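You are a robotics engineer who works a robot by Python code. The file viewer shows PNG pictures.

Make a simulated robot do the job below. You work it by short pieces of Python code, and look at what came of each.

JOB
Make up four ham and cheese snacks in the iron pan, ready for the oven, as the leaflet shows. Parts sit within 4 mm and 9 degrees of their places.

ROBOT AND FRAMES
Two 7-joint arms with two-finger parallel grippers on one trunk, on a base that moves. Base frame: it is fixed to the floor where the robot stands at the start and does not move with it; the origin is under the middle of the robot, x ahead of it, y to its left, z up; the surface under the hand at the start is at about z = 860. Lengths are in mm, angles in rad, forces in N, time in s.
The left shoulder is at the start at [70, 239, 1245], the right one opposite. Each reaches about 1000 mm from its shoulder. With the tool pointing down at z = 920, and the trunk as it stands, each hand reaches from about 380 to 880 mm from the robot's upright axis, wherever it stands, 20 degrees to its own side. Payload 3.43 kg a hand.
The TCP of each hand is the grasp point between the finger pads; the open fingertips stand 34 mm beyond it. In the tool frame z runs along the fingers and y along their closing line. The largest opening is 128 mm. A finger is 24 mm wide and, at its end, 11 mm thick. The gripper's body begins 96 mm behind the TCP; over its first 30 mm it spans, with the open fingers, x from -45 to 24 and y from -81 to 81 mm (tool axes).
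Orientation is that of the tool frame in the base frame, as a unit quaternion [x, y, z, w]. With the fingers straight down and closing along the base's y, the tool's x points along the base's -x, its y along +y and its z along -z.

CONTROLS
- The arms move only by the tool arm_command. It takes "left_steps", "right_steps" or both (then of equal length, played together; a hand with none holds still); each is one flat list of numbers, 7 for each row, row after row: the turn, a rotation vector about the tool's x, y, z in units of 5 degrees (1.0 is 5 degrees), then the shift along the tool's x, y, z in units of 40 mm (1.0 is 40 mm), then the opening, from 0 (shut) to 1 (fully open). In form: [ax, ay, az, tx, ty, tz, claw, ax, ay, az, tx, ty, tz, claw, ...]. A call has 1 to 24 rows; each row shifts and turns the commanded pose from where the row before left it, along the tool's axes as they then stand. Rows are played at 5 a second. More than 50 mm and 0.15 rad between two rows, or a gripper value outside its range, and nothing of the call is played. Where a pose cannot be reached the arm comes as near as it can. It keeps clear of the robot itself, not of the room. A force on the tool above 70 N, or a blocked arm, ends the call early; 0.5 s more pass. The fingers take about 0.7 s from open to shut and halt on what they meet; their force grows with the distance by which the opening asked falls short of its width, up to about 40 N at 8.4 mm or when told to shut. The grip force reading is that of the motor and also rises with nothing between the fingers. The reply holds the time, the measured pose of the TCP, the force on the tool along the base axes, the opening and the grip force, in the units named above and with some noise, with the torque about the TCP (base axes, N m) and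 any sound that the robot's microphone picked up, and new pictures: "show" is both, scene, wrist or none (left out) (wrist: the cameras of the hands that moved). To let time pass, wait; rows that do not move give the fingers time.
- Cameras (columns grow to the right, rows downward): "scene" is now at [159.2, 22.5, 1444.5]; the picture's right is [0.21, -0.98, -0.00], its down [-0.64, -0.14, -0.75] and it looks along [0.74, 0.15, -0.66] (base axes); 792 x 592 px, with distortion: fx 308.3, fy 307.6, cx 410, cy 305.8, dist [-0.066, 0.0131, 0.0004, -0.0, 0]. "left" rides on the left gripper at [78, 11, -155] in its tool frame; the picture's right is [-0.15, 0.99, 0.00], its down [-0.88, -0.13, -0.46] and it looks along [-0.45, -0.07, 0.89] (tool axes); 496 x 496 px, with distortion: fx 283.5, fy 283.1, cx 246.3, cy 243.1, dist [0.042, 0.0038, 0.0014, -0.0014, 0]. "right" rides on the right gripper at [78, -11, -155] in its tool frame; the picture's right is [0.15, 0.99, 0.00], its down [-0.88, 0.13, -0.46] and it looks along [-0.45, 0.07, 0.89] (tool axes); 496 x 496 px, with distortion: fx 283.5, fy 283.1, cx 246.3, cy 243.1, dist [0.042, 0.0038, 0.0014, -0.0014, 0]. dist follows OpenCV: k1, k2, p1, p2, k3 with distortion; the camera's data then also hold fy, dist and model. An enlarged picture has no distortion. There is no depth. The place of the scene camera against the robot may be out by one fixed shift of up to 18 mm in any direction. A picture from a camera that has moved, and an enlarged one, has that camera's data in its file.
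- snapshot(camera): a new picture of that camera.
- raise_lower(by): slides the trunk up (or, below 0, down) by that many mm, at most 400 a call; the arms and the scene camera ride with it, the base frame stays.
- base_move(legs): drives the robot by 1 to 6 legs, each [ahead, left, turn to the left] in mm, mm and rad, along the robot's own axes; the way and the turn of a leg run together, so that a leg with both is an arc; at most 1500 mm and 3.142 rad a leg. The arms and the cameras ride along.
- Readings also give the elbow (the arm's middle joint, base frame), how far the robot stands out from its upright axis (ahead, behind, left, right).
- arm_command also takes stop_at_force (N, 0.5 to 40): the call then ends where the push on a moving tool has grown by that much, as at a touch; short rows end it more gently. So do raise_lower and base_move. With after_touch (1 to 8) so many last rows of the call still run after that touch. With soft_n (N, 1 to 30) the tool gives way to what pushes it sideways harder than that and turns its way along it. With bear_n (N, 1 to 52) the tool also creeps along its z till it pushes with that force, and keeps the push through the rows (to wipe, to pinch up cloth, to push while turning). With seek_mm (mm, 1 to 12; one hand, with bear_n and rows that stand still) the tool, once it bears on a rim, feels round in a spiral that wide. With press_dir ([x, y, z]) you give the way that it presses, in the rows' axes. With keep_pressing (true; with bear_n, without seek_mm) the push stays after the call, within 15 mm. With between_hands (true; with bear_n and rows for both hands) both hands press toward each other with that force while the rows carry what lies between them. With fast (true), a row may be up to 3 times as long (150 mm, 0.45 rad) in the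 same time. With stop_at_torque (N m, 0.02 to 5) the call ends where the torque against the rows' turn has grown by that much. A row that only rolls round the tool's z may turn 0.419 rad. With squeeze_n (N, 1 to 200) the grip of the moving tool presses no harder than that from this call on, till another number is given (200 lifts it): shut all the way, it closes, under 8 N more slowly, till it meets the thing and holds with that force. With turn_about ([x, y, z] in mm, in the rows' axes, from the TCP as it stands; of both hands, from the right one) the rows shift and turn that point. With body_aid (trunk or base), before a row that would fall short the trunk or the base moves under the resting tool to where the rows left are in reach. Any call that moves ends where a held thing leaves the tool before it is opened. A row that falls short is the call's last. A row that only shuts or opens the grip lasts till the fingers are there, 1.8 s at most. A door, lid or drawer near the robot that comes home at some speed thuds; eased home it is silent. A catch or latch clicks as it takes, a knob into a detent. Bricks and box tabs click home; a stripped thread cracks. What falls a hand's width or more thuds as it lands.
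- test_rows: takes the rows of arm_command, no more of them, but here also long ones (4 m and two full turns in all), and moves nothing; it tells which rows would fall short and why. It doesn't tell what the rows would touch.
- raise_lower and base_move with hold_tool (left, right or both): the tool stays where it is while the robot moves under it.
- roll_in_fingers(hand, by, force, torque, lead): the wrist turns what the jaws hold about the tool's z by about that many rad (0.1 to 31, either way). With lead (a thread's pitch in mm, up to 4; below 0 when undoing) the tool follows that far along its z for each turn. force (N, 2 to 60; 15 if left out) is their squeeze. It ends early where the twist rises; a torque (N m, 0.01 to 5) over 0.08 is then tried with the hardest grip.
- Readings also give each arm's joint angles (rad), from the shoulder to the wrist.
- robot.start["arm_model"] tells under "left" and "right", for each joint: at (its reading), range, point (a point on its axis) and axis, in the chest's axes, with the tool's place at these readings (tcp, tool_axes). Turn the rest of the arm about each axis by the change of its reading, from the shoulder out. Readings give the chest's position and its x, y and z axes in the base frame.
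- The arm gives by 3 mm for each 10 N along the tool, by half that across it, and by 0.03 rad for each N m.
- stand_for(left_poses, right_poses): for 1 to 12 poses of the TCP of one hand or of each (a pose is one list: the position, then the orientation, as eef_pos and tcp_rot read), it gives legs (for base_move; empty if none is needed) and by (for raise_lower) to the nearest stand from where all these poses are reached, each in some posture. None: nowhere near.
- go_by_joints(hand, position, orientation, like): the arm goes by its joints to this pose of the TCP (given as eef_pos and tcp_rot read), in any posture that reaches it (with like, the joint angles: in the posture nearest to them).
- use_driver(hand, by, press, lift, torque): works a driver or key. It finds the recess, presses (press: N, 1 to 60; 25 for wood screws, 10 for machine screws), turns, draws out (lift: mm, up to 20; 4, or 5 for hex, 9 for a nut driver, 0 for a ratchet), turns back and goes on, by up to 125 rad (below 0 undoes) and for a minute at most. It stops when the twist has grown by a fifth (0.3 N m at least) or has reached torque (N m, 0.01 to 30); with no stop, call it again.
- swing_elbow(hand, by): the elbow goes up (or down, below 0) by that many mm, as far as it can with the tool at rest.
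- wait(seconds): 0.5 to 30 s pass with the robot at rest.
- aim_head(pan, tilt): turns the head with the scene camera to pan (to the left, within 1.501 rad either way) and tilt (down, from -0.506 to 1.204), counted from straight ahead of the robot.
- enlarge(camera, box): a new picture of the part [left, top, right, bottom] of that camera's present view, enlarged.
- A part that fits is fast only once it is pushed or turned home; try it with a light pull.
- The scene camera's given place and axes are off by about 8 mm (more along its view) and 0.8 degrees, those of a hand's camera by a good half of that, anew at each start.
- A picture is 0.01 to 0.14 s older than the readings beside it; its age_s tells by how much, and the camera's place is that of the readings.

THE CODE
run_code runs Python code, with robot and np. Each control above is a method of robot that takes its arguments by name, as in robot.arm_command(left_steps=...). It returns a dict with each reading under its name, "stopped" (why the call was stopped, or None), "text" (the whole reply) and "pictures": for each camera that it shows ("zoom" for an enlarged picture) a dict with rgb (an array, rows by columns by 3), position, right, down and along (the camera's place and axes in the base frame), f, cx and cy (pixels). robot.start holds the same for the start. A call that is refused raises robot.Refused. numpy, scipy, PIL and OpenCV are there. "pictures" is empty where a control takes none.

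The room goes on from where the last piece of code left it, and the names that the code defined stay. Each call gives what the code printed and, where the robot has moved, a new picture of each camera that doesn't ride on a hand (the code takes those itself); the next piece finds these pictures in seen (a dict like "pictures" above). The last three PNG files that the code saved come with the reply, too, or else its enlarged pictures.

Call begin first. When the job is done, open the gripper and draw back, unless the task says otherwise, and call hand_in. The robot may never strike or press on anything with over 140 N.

Request:
begin()

```text
The code runs in /workdir/runs/start0.
time: 0.0
left_eef_pos: [448.3, 268.5, 1185.7]
left_tcp_rot: [0.001, 1.0, -0.001, -0.001]
left_contact_force: [0.3, 0.6, -0.8]
left_ft_torque: [0.03, 0.02, -0.04]
left_opening: 128.0
left_gripper_force: 0.0
left_joint angles: [1.773, 0.948, -1.255, 2.196, 1.96, -1.88, 1.328]
left_elbow: [339.6, 567.4, 1309.1]
right_eef_pos: [505.5, -132.9, 1105.0]
right_tcp_rot: [0.0, 1.0, 0.0, 0.0]
right_contact_force: [0.2, -0.1, 0.5]
right_ft_torque: [-0.01, 0.0, 0.02]
right_opening: 128.1
right_gripper_force: 0.0
right_joint angles: [1.751, 0.621, -1.515, 2.068, -1.367, 1.641, -1.682]
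right_elbow: [429.7, -464.6, 1311.0]
trunk travel left (down, up): [-725.0, 215.0]
robot x, y, heading: [-2.5, -1.3, 0.001]
stands out: [550.0, 299.0, 647.0, 530.0]
chest position: [4.9, -0.2, 1244.5]
chest axes: [[1.0, 0.0, -0.0039], [0.0, 1.0, -0.0006], [0.0039, 0.0006, 1.0]]
head pan, tilt: [0.208, 0.716]
at 0 s; pictures: scene
```

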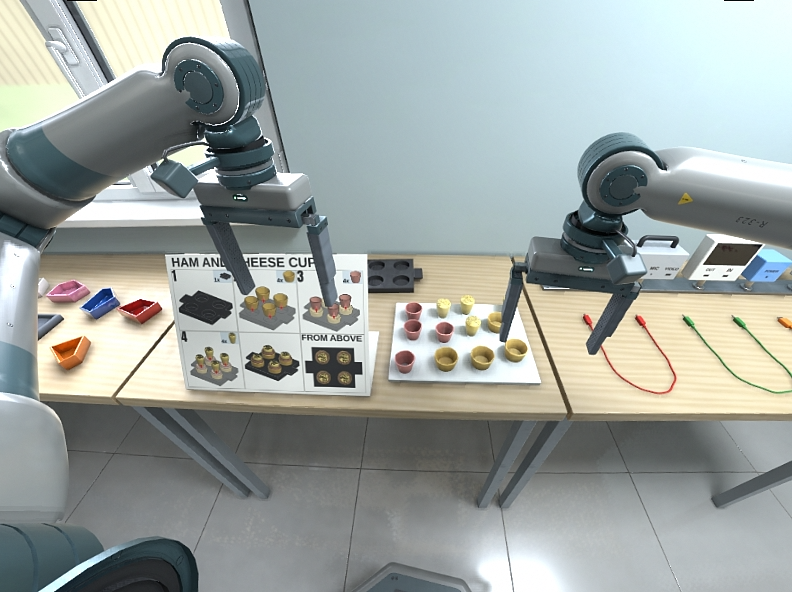

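```python
from PIL import Image
print(robot.start.keys())
def save(p,name): Image.fromarray(p['rgb']).save(name)
r=robot.enlarge(camera='scene',box=[160,245,385,405]); save(r['pictures']['zoom'],'a.png')
r=robot.enlarge(camera='scene',box=[355,245,555,395]); save(r['pictures']['zoom'],'b.png')
print(r['pictures']['zoom'].keys(), r['pictures']['zoom']['rgb'].shape)
print(robot.start['arm_model'])
```

```text
dict_keys(['stopped', 'text', 'time', 'left_eef_pos', 'left_tcp_rot', 'left_contact_force', 'left_ft_torque', 'left_opening', 'left_gripper_force', 'left_joint angles', 'left_elbow', 'right_eef_pos', 'right_tcp_rot', 'right_contact_force', 'right_ft_torque', 'right_opening', 'right_gripper_force', 'right_joint angles', 'right_elbow', 'trunk travel left (down, up)', 'robot x, y, heading', 'stands out', 'chest position', 'chest axes', 'head pan, tilt', 'pictures', 'arm_model'])
dict_keys(['position', 'right', 'down', 'along', 'f', 'cx', 'cy', 'age_s', 'rgb']) (588, 792, 3)
{'left': {'at': [1.77308, 0.94684, -1.25419, 2.19545, 1.96053, -1.87885, 1.32907], 'range': [[-1.15192, 2.96706], [-0.40143, 2.56563], [-2.56563, 2.56563], [0.03491, 2.51327], [-2.86234, 2.86234], [-2.00713, 2.00713], [-3.00197, 3.00197]], 'point': [[65.2, 162.6, 0.7], [65.2, 238.8, 0.7], [138.7, 343.0, 16.2], [332.7, 568.3, 67.2], [385.4, 479.5, 112.1], [437.2, 267.7, 181.8], [437.6, 267.7, 126.8]], 'axis': [[0.0, -1.0, -0.0006], [-0.2046, -0.0005, 0.9788], [-0.5719, -0.8115, -0.12], [0.4418, -0.1814, -0.8786], [-0.2262, 0.9252, -0.3047], [-0.9709, -0.2395, -0.0063], [-0.0065, 0.0, 1.0]], 'slides': [False, False, False, False, False, False, False], 'tcp': [438.8, 267.7, -54.2], 'tool_axes': [[-1.0, -0.0001, -0.0065], [-0.0001, 1.0, 0.0], [0.0065, 0.0, -1.0]]}, 'right': {'at': [1.75091, 0.62081, -1.5146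, 2.06839, -1.36747, 1.64096, -1.6825], 'range': [[-1.15192, 2.96706], [-0.40143, 2.56563], [-2.56563, 2.56563], [0.03491, 2.51327], [-2.86234, 2.86234], [-2.00713, 2.00713], [-3.00197, 3.00197]], 'point': [[65.2, -164.0, 0.5], [65.2, -240.1, 0.5], [168.0, -314.9, 19.6], [426.1, -462.9, 69.4], [469.7, -360.2, 83.8], [495.1, -133.3, 100.2], [495.5, -133.2, 45.2]], 'axis': [[0.0, -1.0, -0.0006], [0.1829, 0.0005, -0.9831], [0.7996, -0.5818, 0.1484], [-0.2147, -0.0462, 0.9756], [0.111, 0.9912, 0.0714], [-0.9937, 0.1118, -0.0064], [0.0065, 0.0005, -1.0]], 'slides': [False, False, False, False, False, False, False], 'tcp': [496.7, -133.1, -135.8], 'tool_axes': [[-1.0, 0.0002, -0.0065], [0.0002, 1.0, 0.0005], [0.0065, 0.0005, -1.0]]}}
at 0 s; pictures: a.png, b.png
```

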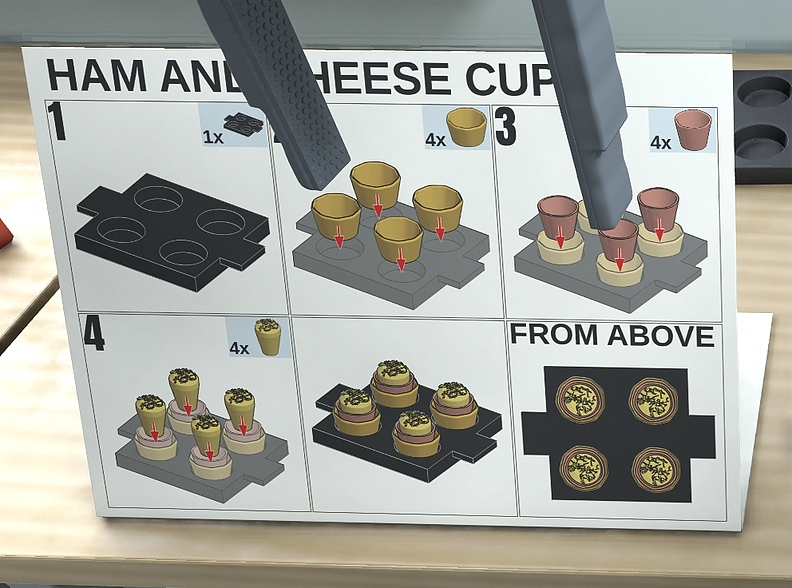

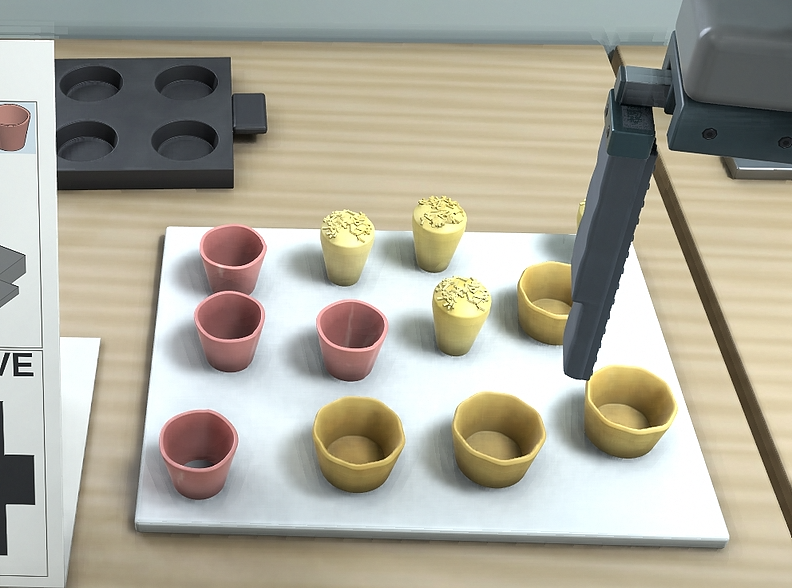

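```python
import cv2
from scipy.spatial.transform import Rotation as R
np.set_printoptions(precision=1,suppress=True)
def K(p): return np.array([[p['f'],0,p['cx']],[0,p.get('fy',p['f']),p['cy']],[0,0,1.]])
def D(p): return np.array(p.get('dist',[0,0,0,0,0]),float)
def ray(p,u,v):
    n=cv2.undistortPoints(np.array([[[u,v]]],float),K(p),D(p))[0,0]
    d=np.array(p['right'])*n[0]+np.array(p['down'])*n[1]+np.array(p['along'])
    return np.array(p['position'],float),d/np.linalg.norm(d)
def onz(p,u,v,z):
    o,d=ray(p,u,v); return o+d*(z-o[2])/d[2]
def proj(p,X):
    X=np.atleast_2d(X)-np.array(p['position'])
    c=np.stack([X@np.array(p['right']),X@np.array(p['down']),X@np.array(p['along'])],1)
    return cv2.projectPoints(c,np.zeros(3),np.zeros(3),K(p),D(p))[0][:,0]
s0=robot.start['pictures']['scene']
print({k:v for k,v in s0.items() if k!='rgb'})
for n,(u,v,z) in dict(panNR=(414,292,860),panFR=(414,260,880),trayNL=(389,381,860),trayNR=(541,384,860),trayFL=(396,303,865),leafBL=(186,392,860),leafBR=(370,396,860),leafbase=(379,332,860),tableedge=(400,411,860),back=(400,256,860)).items():
    print(n,onz(s0,u,v,z))
for c in ['left','right']:
    r=robot.snapshot(camera=c); save(r['pictures'][c],c+'.png')
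    print({k:v for k,v in r['pictures'][c].items() if k!='rgb'})
```

```text
{'position': array([ 159.2,   22.5, 1444.5]), 'right': array([ 0.2, -1. , -0. ]), 'down': array([-0.6, -0.1, -0.8]), 'along': array([ 0.7,  0.2, -0.7]), 'f': 308.3, 'cx': 410.0, 'cy': 305.8, 'fy': 307.6, 'dist': array([-0.1,  0. ,  0. , -0. ,  0. ]), 'model': 'radial', 'age_s': 0.041}
panNR [878.1 161.4 860. ]
panFR [1022.8  190.4  880. ]
trayNL [550.5 153.4 860. ]
trayNR [ 610.9 -184.7  860. ]
trayFL [811.4 201.  865. ]
leafBL [421.8 591.9 860. ]
leafBR [504.2 183.8 860. ]
leafbase [694.  218.3 860. ]
tableedge [482.7 111.9 860. ]
back [1068.8  250.   860. ]
{'position': array([ 370.4,  281.3, 1342.3]), 'right': array([ 0.1,  1. , -0. ]), 'down': array([ 0.9, -0.1,  0.5]), 'along': array([ 0.4, -0.1, -0.9]), 'f': 283.5, 'cx': 246.3, 'cy': 243.1, 'fy': 283.1, 'dist': array([ 0.,  0.,  0., -0.,  0.]), 'model': 'radial', 'age_s': 0.045}
{'position': array([ 427. , -143.8, 1258.5]), 'right': array([-0.1,  1. , -0. ]), 'down': array([0.9, 0.1, 0.5]), 'along': array([ 0.4,  0.1, -0.9]), 'f': 283.5, 'cx': 246.3, 'cy': 243.1, 'fy': 283.1, 'dist': array([ 0.,  0.,  0., -0.,  0.]), 'model': 'radial', 'age_s': 0.02}
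at 0 s; pictures: left.png, right.png
```

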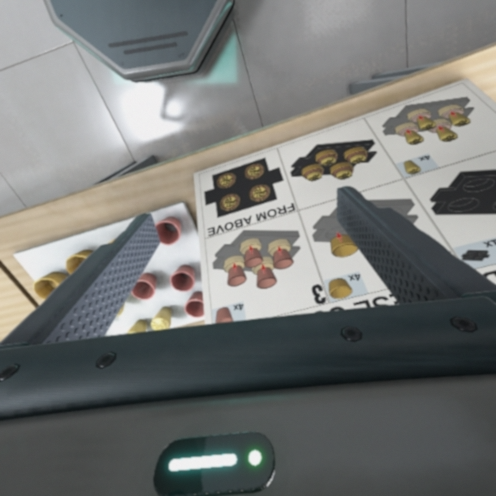

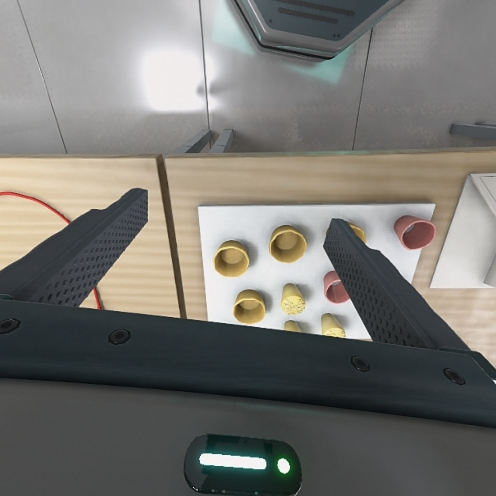

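```python
np.set_printoptions(precision=3,suppress=True)
S={'last':robot.start}
def upd(r):
    if 'right_eef_pos' in r or 'left_eef_pos' in r:
        d=dict(S['last']); d.update(r); S['last']=d
    return r
def pose(h):
    r=S['last']; return np.array(r[h+'_eef_pos'],float),R.from_quat(r[h+'_tcp_rot'])
def down(yaw_deg,tilt=0):
    return R.from_euler('z',yaw_deg,degrees=True)*R.from_euler('y',-tilt,degrees=True)*R.from_quat([0,1,0,0])
OP={'left':1.0,'right':1.0}
def mkrows(p0,r0,p1,r1,op,step=40,astep=0.12,nmin=1):
    rv=(r0.inv()*r1).as_rotvec()
    n=int(max(nmin,np.ceil(np.linalg.norm(p1-p0)/step),np.ceil(np.linalg.norm(rv)/astep)))
    rows=[];rc=r0
    for i in range(n):
        t=rc.inv().apply((p1-p0)/n)
        rows.append(list(rv/n/np.radians(5))+list(t/40)+[op])
        rc=rc*R.from_rotvec(rv/n)
    return rows
def flat(rows): return [float(x) for r in rows for x in r]
def st(h):
    r=S['last']; p,q=pose(h)
    e=(q*R.from_quat([0,1,0,0]).inv()).as_euler('ZYX',degrees=True)
    print(h,'t',r['time'],'pos',p.round(1),'ypr',e.round(1),'F',r[h+'_contact_force'],'open',r[h+'_opening'],'gF',r[h+'_gripper_force'],'elbow',r[h+'_elbow'],'stopped',r.get('stopped'))
def move(h,p1=None,r1=None,op=None,step=40,astep=0.12,show='none',quiet=False,tail=0,**kw):
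    p0,r0=pose(h)
    p1=p0 if p1 is None else np.array(p1,float); r1=r0 if r1 is None else r1
    if op is not None: OP[h]=op
    rows=mkrows(p0,r0,p1,r1,OP[h],step,astep)+[[0]*6+[OP[h]]]*tail
    for i in range(0,len(rows),24):
        r=upd(robot.arm_command(**{h+'_steps':flat(rows[i:i+24])},show=show,**kw))
        if r['stopped']: print('STOP',r['stopped']); break
    if not quiet: st(h)
    return r
def test(h,p1,r1):
    p0,r0=pose(h)
    rows=mkrows(p0,r0,np.array(p1,float),r1,OP[h],40,0.12)
    if len(rows)>24: rows=mkrows(p0,r0,np.array(p1,float),r1,OP[h],1e4,10,24)
    r=robot.test_rows(**{h+'_steps':flat(rows)}); print(r['text']); return r
def snap(c,name=None):
    p=robot.snapshot(camera=c)['pictures'][c]
    if name: save(p,name)
    return p
def zoom(c,box,name=None):
    p=robot.enlarge(camera=c,box=[int(b) for b in box])['pictures']['zoom']
    if name: save(p,name)
    return p
r=move('right',[470,-330,1150],down(0)); print(r['text'])
r=move('left',[380,420,1300],down(0))
z1=zoom('scene',[160,245,385,405],'a.png')
z2=zoom('scene',[355,245,555,395],'b.png')
z3=zoom('scene',[240,325,375,398],'c.png')
```

```text
right t 2.8 pos [ 467.9 -330.8 1151.5] ypr [0. 0. 0.] F [0.1, -0.2, 0.6] open 128.1 gF 0.1 elbow [287.6, -607.6, 1304.0] stopped None
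time: 2.8
left_eef_pos: [447.6, 267.6, 1186.5]
left_tcp_rot: [0.001, 1.0, -0.001, -0.001]
left_contact_force: [-0.1, -1.0, 0.3]
left_ft_torque: [0.0, -0.02, -0.03]
left_opening: 128.0
left_gripper_force: 0.1
left_joint angles: [1.772, 0.948, -1.255, 2.194, 1.96, -1.878, 1.326]
left_elbow: [339.6, 567.4, 1309.1]
right_eef_pos: [467.9, -330.8, 1151.5]
right_tcp_rot: [0.0, 1.0, 0.0, 0.0]
right_contact_force: [0.1, -0.2, 0.6]
right_ft_torque: [-0.02, -0.01, -0.01]
right_opening: 128.1
right_gripper_force: 0.1
right_joint angles: [1.817, 1.096, -1.438, 2.15, -1.281, 1.799, -2.047]
right_elbow: [287.6, -607.6, 1304.0]
right joints allow a turn about the tool's z of: [5.061, -0.873]
trunk travel left (down, up): [-725.0, 215.0]
robot x, y, heading: [-2.5, -1.3, 0.001]
stands out: [521.0, 299.0, 646.0, 680.0]
chest position: [3.6, -0.6, 1244.3]
chest axes: [[1.0, 0.0, -0.0033], [0.0, 1.0, 0.0002], [0.0033, -0.0002, 1.0]]
head pan, tilt: [0.208, 0.716]
left t 5.6 pos [ 378.5  420.  1301.7] ypr [-0.1  0.1 -0.1] F [-0.1, -0.2, 0.7] open 128.0 gF 0.1 elbow [173.2, 636.7, 1375.9] stopped None
at 6 s; pictures: scene, a.png, b.png, c.png
```

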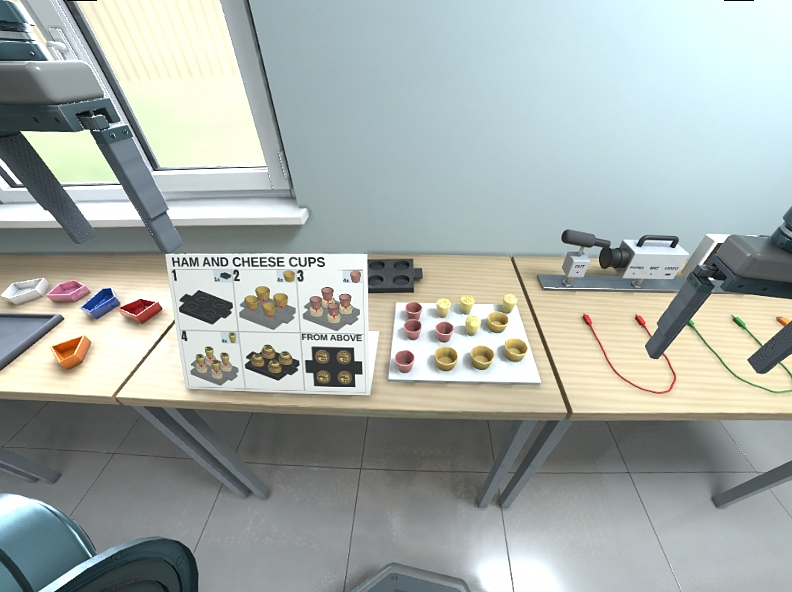

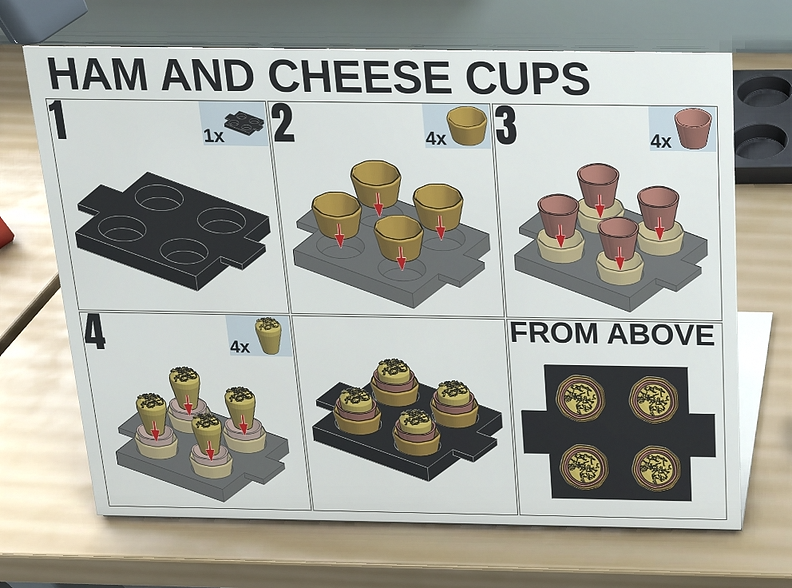

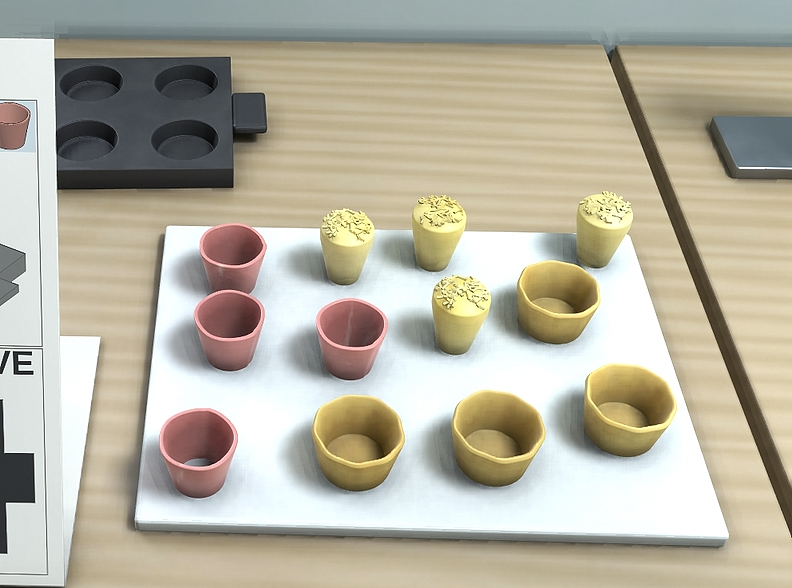

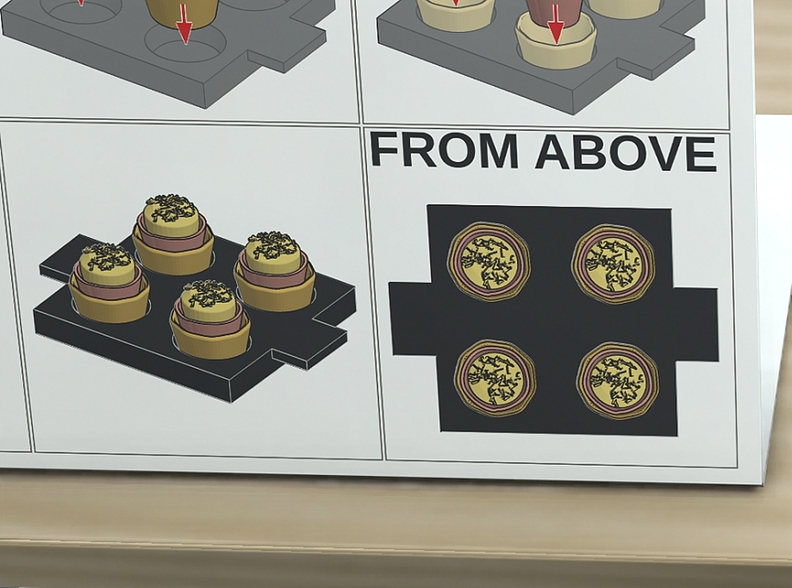

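```python
s1=seen['scene']
A=onz(s1,118,400,860);B=onz(s1,568,415,860); print(A,B, np.arctan2(-(A-B)[0],(A-B)[1]))
A2=onz(z1,97,514,860);B2=onz(z1,741,530,860); print(A2,B2,np.arctan2(-(A2-B2)[0],(A2-B2)[1]))
th=0.2
U=np.array([np.cos(th),np.sin(th),0]);V=np.array([-np.sin(th),np.cos(th),0])
def uv(X): X=np.array(X); return np.array([X@U,X@V,X[2]])
o,d=ray(z1,24,46); t=(A2@V-o@V)/(d@V); TL=o+t*d; print('top left',TL,uv(TL))
print('leaf',uv(A2),uv(B2),'edge',uv(A),uv(B))
for n,(u,v,z) in dict(w1=(91,75,882),w2=(186,75,882),w3=(86,140,882),w4=(185,140,882),panNR=(233,188,860),panNRt=(233,170,882),
   p1=(358,428,895),p2=(498,424,895),p3=(630,396,895),p4=(558,288,895),h1=(198,437,905),h2=(229,315,905),h3=(233,246,905),h4=(352,324,905),c1=(347,228,915),c2=(439,213,915),c3=(461,295,915),c4=(604,210,915)).items():
    X=onz(z2,u,v,z); print(n,X.round(0),uv(X).round(0))
for n,(u,v,z) in dict(legR=(483,506,0),legR2=(503,506,0),legL=(266,496,0),base=(395,564,200),wall=(400,256,860)).items():
    X=onz(s1,u,v,z); print(n,X.round(0),uv(X).round(0))
def P(u,v,z): return u*U+v*V+np.array([0,0,z])
q=down(np.degrees(th)).as_quat()
poses=[list(P(u,v,z))+list(q) for u,v,z in [(1010,100,930),(1010,10,930),(1010,100,1020),(600,0,920),(600,-240,920),(600,0,1020),(800,-240,920)]]
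print(robot.stand_for(right_poses=[[float(a) for a in p] for p in poses])['text'])
```

```text
[366.158 730.732 860.   ] [ 540.611 -233.641  860.   ] 0.17896298215636297
[428.303 598.608 860.   ] [503.319 183.457 860.   ] 0.17876740735793048
top left [ 575.113  628.368 1121.187] [ 688.486  501.585 1121.187]
leaf [538.691 501.585 860.   ] [529.734  79.806 860.   ] edge [504.033 643.422 860.   ] [ 483.418 -336.387  860.   ]
w1 [973. 305. 882.] [1014.  106.  882.]
w2 [990. 226. 882.] [1015.   24.  882.]
w3 [882. 283. 882.] [921. 102. 882.]
w4 [898. 205. 882.] [921.  23. 882.]
panNR [873. 161. 860.] [888. -16. 860.]
panNRt [868. 160. 882.] [883. -16. 882.]
p1 [622.  35. 895.] [616. -89. 895.]
p2 [642. -47. 895.] [ 620. -173.  895.]
p3 [ 681. -125.  895.] [ 642. -258.  895.]
p4 [770. -83. 895.] [ 738. -234.  895.]
h1 [587. 125. 905.] [600.   6. 905.]
h2 [689. 127. 905.] [701. -12. 905.]
h3 [756. 138. 905.] [768. -15. 905.]
h4 [697.  48. 905.] [693. -91. 905.]
c1 [779.  63. 915.] [776. -93. 915.]
c2 [808.   2. 915.] [ 792. -159.  915.]
c3 [728. -18. 915.] [ 710. -162.  915.]
c4 [ 835. -111.  915.] [ 796. -274.  915.]
legR [ 600. -194.    0.] [ 549. -309.    0.]
legR2 [ 615. -276.    0.] [ 548. -393.    0.]
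legL [442. 709.  -0.] [574. 607.  -0.]
base [311. 104. 200.] [326.  40. 200.]
wall [1068.  250.  860.] [1097.   33.  860.]
legs: [[150.0, 450.0, 0.0], [0.0, 0.0, 1.047]]
by: 0.0
at 6 s; pictures: scene
```

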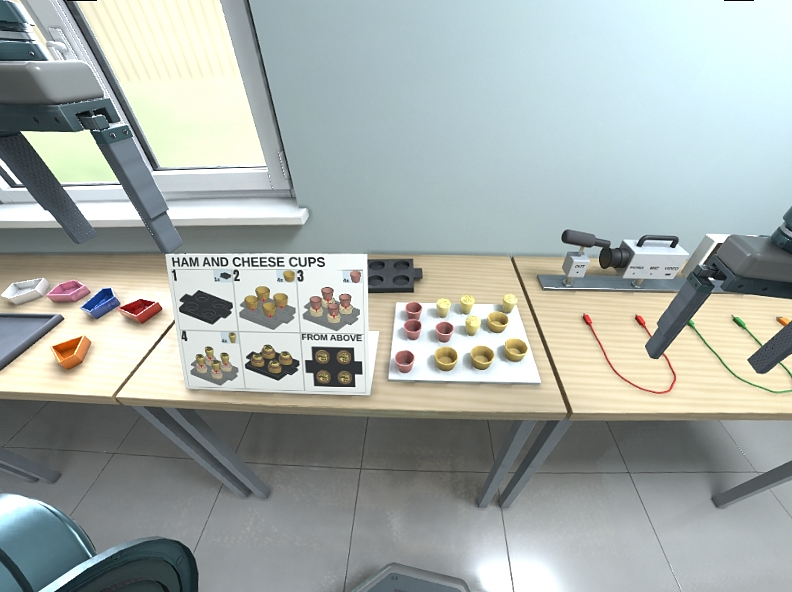

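```python
th=0.179
U=np.array([np.cos(th),np.sin(th),0]);V=np.array([-np.sin(th),np.cos(th),0])
r=upd(robot.aim_head(pan=0.0,tilt=1.2)); pd=r['pictures']['scene']; print(pd['position'])
snap('right','a.png')
```

```text
[ 120.3    0.4 1401.5]
at 7 s; pictures: scene, a.png
```

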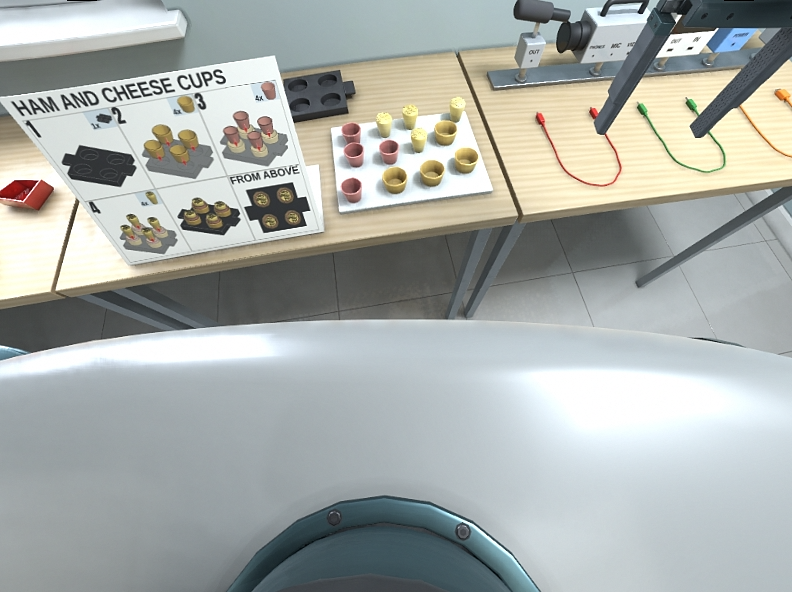

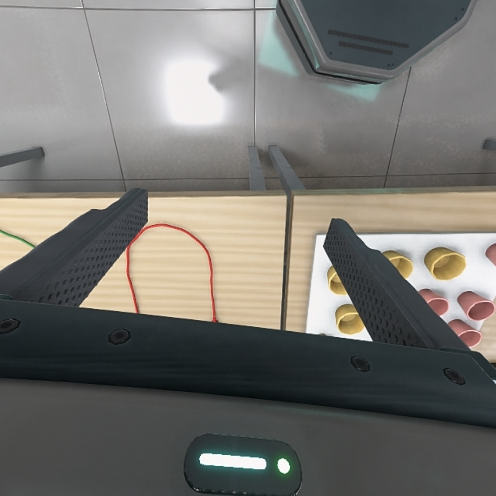

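```python
r=upd(robot.aim_head(pan=0.0,tilt=0.8))
test('right',[430,-330,1130],down(-45,-35))
move('right',[430,-330,1130],down(-45,-35))
pb=snap('right','a.png')
```

```text
every row is in reach
right t 10.6 pos [ 429.6 -327.8 1129.4] ypr [-45.   35.    0.2] F [1.2, 0.6, 0.8] open 128.1 gF 0.0 elbow [254.9, -626.2, 1275.1] stopped None
at 11 s; pictures: scene, a.png
```

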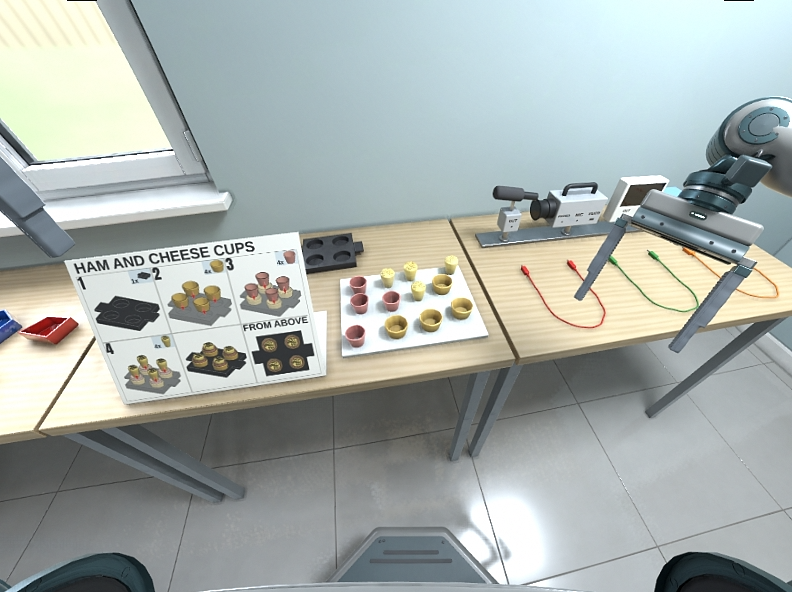

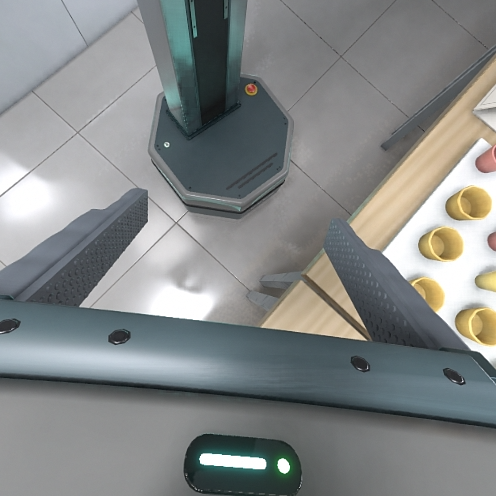

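```python
move('right',[430,-300,1200],down(0))
def goto_base(u,v,hd):
    x,y,h=S['last']['robot x, y, heading']
    T=P(u,v,0)[:2]-np.array([x,y])
    c,s=np.cos(hd),np.sin(hd)
    legs=[]
    if abs(hd-h)>0.01: legs.append([0,0,float(hd-h)])
    else: c,s=np.cos(h),np.sin(h)
    legs.append([float(c*T[0]+s*T[1]),float(-s*T[0]+c*T[1]),0])
    r=upd(robot.base_move(legs=legs)); print(r['stopped'],r['robot x, y, heading'],uv(list(r['robot x, y, heading'][:2])+[0]))
    return r
r=goto_base(120,160,th)
r=goto_base(235,165,th)
st('right');st('left')
r=upd(robot.aim_head(pan=-0.3,tilt=0.85))
```

```text
right t 12.8 pos [ 431.2 -300.6 1199.4] ypr [0.  0.3 0.1] F [-0.7, -0.7, 1.2] open 128.1 gF 0.0 elbow [295.1, -595.4, 1327.9] stopped None
None [90.9, 181.8, 0.174] [121.816 162.711   0.   ]
None [200.9, 203.0, 0.176] [233.833 163.987   0.   ]
right t 18.1 pos [ 677.   -17.5 1200.1] ypr [9.9 0.1 0.1] F [-0.5, -0.3, -0.9] open 128.1 gF 0.2 elbow [593.2, -329.6, 1331.1] stopped None
left t 18.1 pos [ 499.6  683.8 1301.1] ypr [10.1 -0.1 -0. ] F [-0.1, 0.9, 0.0] open 128.0 gF 0.2 elbow [254.6, 858.1, 1377.4] stopped None
at 19 s; pictures: scene
```

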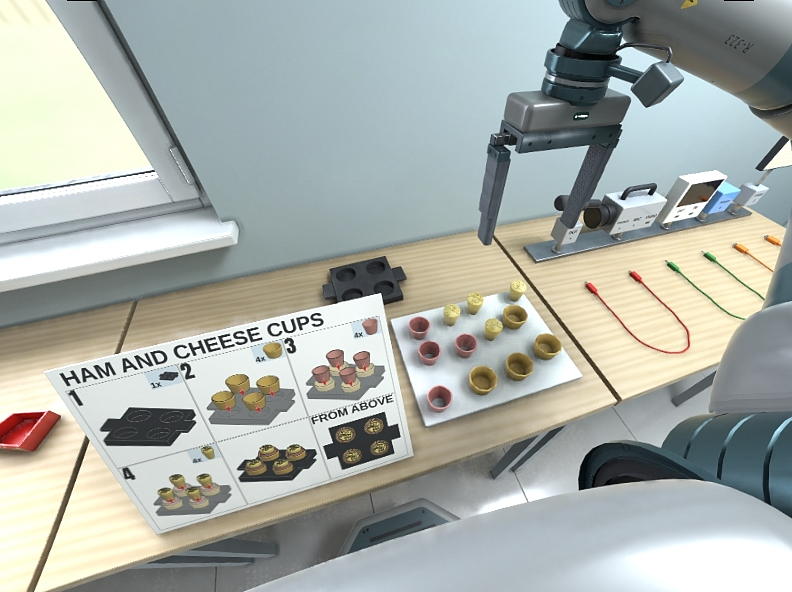

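```python
TH=np.degrees(th)
zs=zoom('scene',[310,245,420,320],'c.png')
zl=zoom('scene',[315,395,415,480],'b.png')
for u,v,z in [(600,18,920),(618,-76,920),(623,-160,920),(1014,127,925),(1014,127,1010)]:
    print(u,v,z,end=' ');test('right',P(u,v,z),down(TH))
move('right',P(760,-130,1040),down(TH))
VW=[]
p=snap('right','a.png');VW.append((p,pose('right')))
```

```text
600 18 920 every row is in reach
618 -76 920 every row is in reach
623 -160 920 every row is in reach
1014 127 925 every row is in reach
1014 127 1010 every row is in reach
right t 21.1 pos [ 771.9    6.7 1041.2] ypr [10.6  0.4 -0.1] F [0.0, 0.0, 0.5] open 128.1 gF 0.0 elbow [632.5, -305.9, 1255.9] stopped None
at 21 s; pictures: scene, c.png, b.png, a.png
```

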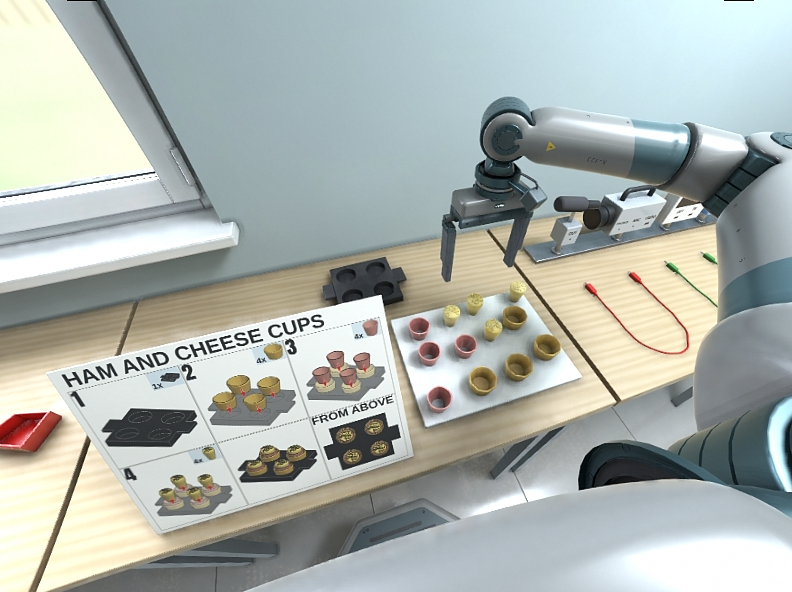

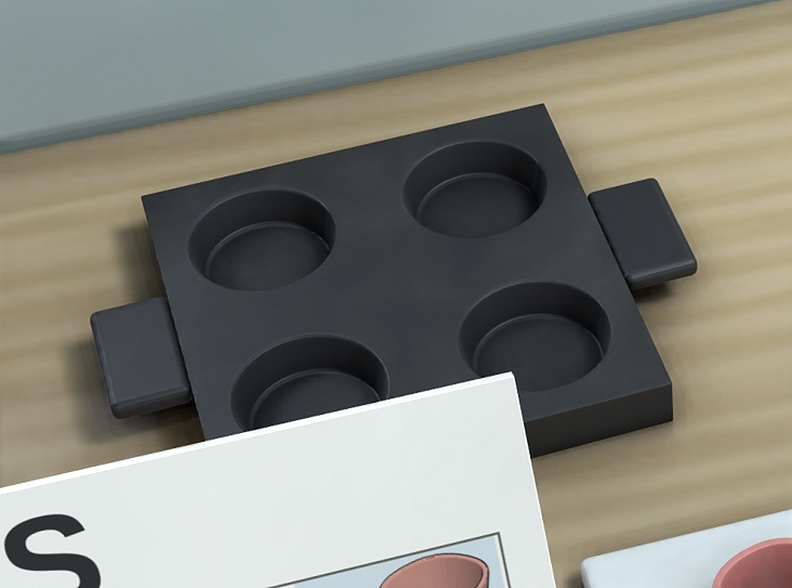

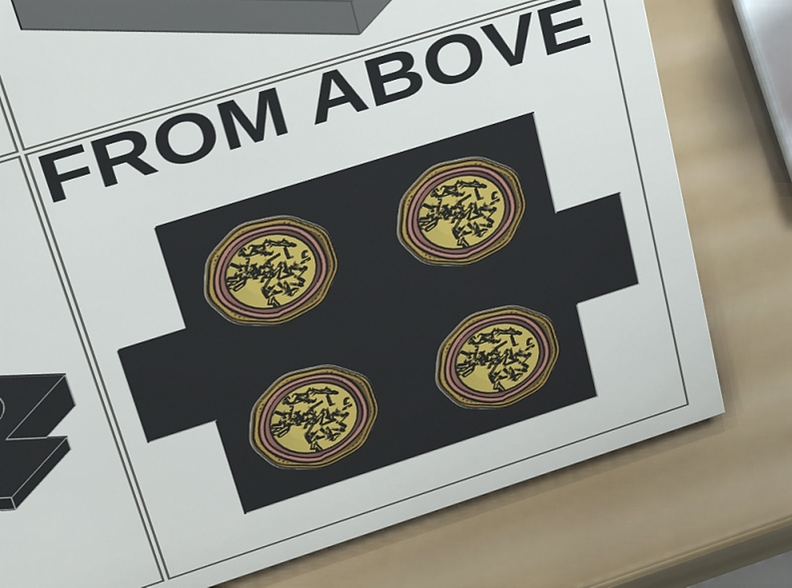

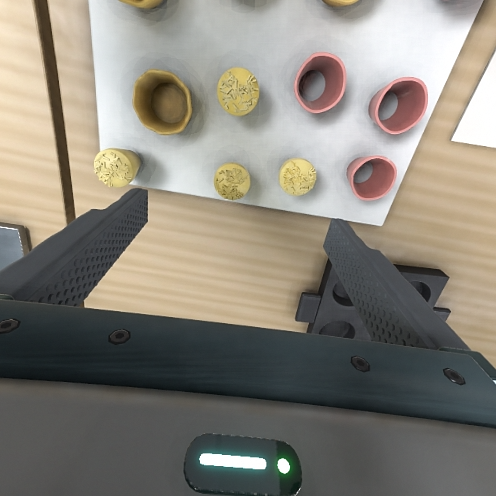

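```python
def view(box=(98,0,398,300),name=None):
    upd(robot.wait(seconds=0.5))
    p=snap('right'); z=zoom('right',box,name)
    d=dict(p=p,z=z,pose=pose('right')); return d
VW=[]
for i,(u,v,z,yw) in enumerate([(730,-130,1040,0),(720,-160,1040,-60),(690,-170,1040,-120),(670,-140,1040,-180)]):
    test('right',P(u,v,z),down(TH+yw))
    move('right',P(u,v,z),down(TH+yw))
    VW.append(view(name='v%d.png'%i))
print(S['last']['text'])
print({k:v for k,v in VW[0]['z'].items() if k!='rgb'},VW[0]['z']['rgb'].shape)
```

```text
every row is in reach
right t 22.0 pos [ 741.7    1.3 1040.2] ypr [10.  -0.5  0.1] F [1.0, 0.1, 0.2] open 128.1 gF 0.0 elbow [622.6, -318.2, 1257.2] stopped None
every row is in reach
right t 24.8 pos [ 735.8  -28.1 1038.6] ypr [-49.8  -0.2  -0.2] F [-0.1, -0.2, -0.8] open 128.1 gF 0.1 elbow [597.1, -340.5, 1259.5] stopped None
every row is in reach
right t 27.9 pos [ 711.2  -45.  1040.2] ypr [-109.7    0.1   -0.1] F [0.0, 0.1, -0.4] open 128.1 gF 0.0 elbow [576.2, -359.6, 1259.5] stopped None
every row is in reach
right t 30.7 pos [ 681.8  -18.5 1040. ] ypr [-169.8    0.1   -0.1] F [0.1, 0.8, -0.1] open 128.1 gF 0.1 elbow [590.4, -346.5, 1265.7] stopped None
time: 31.2
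left_eef_pos: [500.9, 684.7, 1301.7]
left_tcp_rot: [-0.088, 0.996, 0.0, 0.0]
left_contact_force: [0.0, 0.1, 0.4]
left_mean force: [0.14, 0.06, 0.37]
left_ft_torque: [0.01, 0.04, 0.03]
left_opening: 128.0
left_gripper_force: 0.0
left_joint angles: [2.588, 1.229, -1.852, 2.021, 2.196, -2.023, 0.892]
left_elbow: [256.8, 855.0, 1373.6]
right_eef_pos: [681.8, -18.5, 1040.0]
right_tcp_rot: [0.996, 0.089, 0.001, -0.002]
right_contact_force: [-0.5, -0.3, -0.4]
right_mean force: [-0.1, 0.07, 0.12]
right_ft_torque: [-0.02, 0.03, 0.01]
right_opening: 128.1
right_gripper_force: 0.0
right_joint angles: [1.717, 1.114, -1.597, 2.337, -1.456, 1.599, 1.22]
right_elbow: [590.4, -346.5, 1265.7]
trunk travel left (down, up): [-712.0, 228.0]
robot x, y, heading: [200.9, 203.0, 0.176]
stands out: [535.0, 299.0, 711.0, 677.0]
chest position: [204.8, 205.5, 1231.2]
chest axes: [[0.9846, 0.1747, -0.0027], [-0.1747, 0.9846, -0.0003], [0.0026, 0.0008, 1.0]]
head pan, tilt: [-0.298, 0.85]
{'position': array([ 664.4,  -23.1, 1192.9]), 'right': array([-0.314,  0.95 , -0.   ]), 'down': array([0.842, 0.279, 0.462]), 'along': array([ 0.439,  0.145, -0.887]), 'f': 475.3, 'cx': 244.6, 'cy': 398.8, 'age_s': 0.037} (496, 496, 3)
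at 31 s; pictures: scene, v1.png, v2.png, v3.png
```

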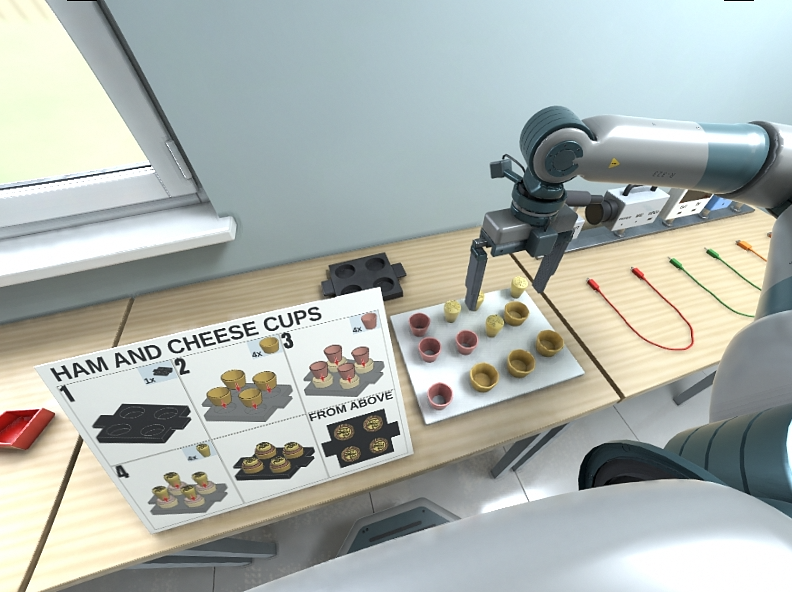

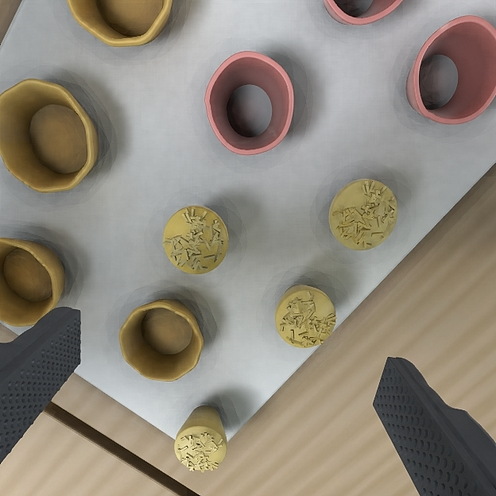

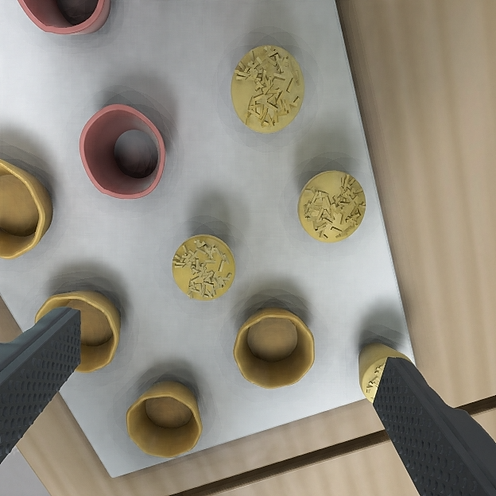

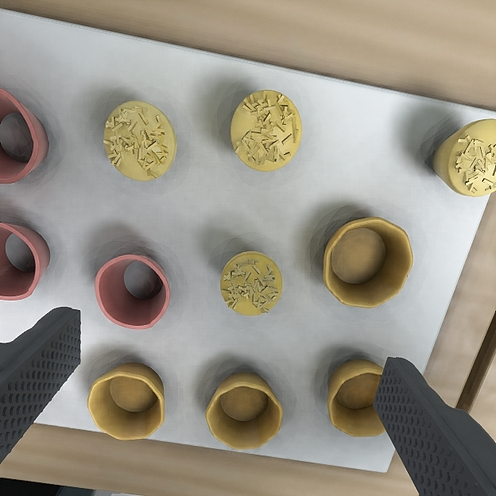

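```python
for i,(u,v,z,yw) in enumerate([(640,-130,1110,-180),(700,-170,1110,-90),(680,-160,1090,0),(660,-60,1030,0),(670,-210,1020,0),(790,-210,1020,0),(790,-60,1020,0)]):
    move('right',P(u,v,z),down(TH+yw),quiet=True)
    VW.append(view())
st('right')
def masks(rgb):
    hsv=cv2.cvtColor(cv2.GaussianBlur(rgb,(3,3),0.7),cv2.COLOR_RGB2HSV).astype(int)
    H,Sa,Va=hsv[...,0],hsv[...,1],hsv[...,2]
    ye=(H>=17)&(H<=35)&(Sa>85)&(Va>40)&((H>=22)|(Sa>125))
    pk=((H<=8)|(H>=165))&(Sa>60)&(Va>40)
    return ye,pk
ims=[]
for d in VW:
    rgb=d['z']['rgb'];ye,pk=masks(rgb);im=rgb.copy()
    for m,c in ((ye,(0,0,255)),(pk,(0,255,0))):
        cs,_=cv2.findContours(cv2.morphologyEx(m.astype(np.uint8),cv2.MORPH_OPEN,np.ones((3,3))),cv2.RETR_EXTERNAL,cv2.CHAIN_APPROX_NONE)
        cv2.drawContours(im,[c_ for c_ in cs if cv2.contourArea(c_)>300],-1,c,1)
    ims.append(im)
ims.append(np.zeros_like(ims[0]))
Image.fromarray(np.vstack([np.hstack(ims[0:3]),np.hstack(ims[3:6])])).save('a.png')
Image.fromarray(np.vstack([np.hstack(ims[6:9]),np.hstack(ims[9:12])])).save('b.png')
```

```text
right t 48.7 pos [ 790.3   81.7 1020. ] ypr [10.3  0.1 -0.1] F [-0.1, 0.1, -0.4] open 128.1 gF 0.1 elbow [682.2, -238.3, 1234.6] stopped None
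at 49 s; pictures: scene, a.png, b.png
```

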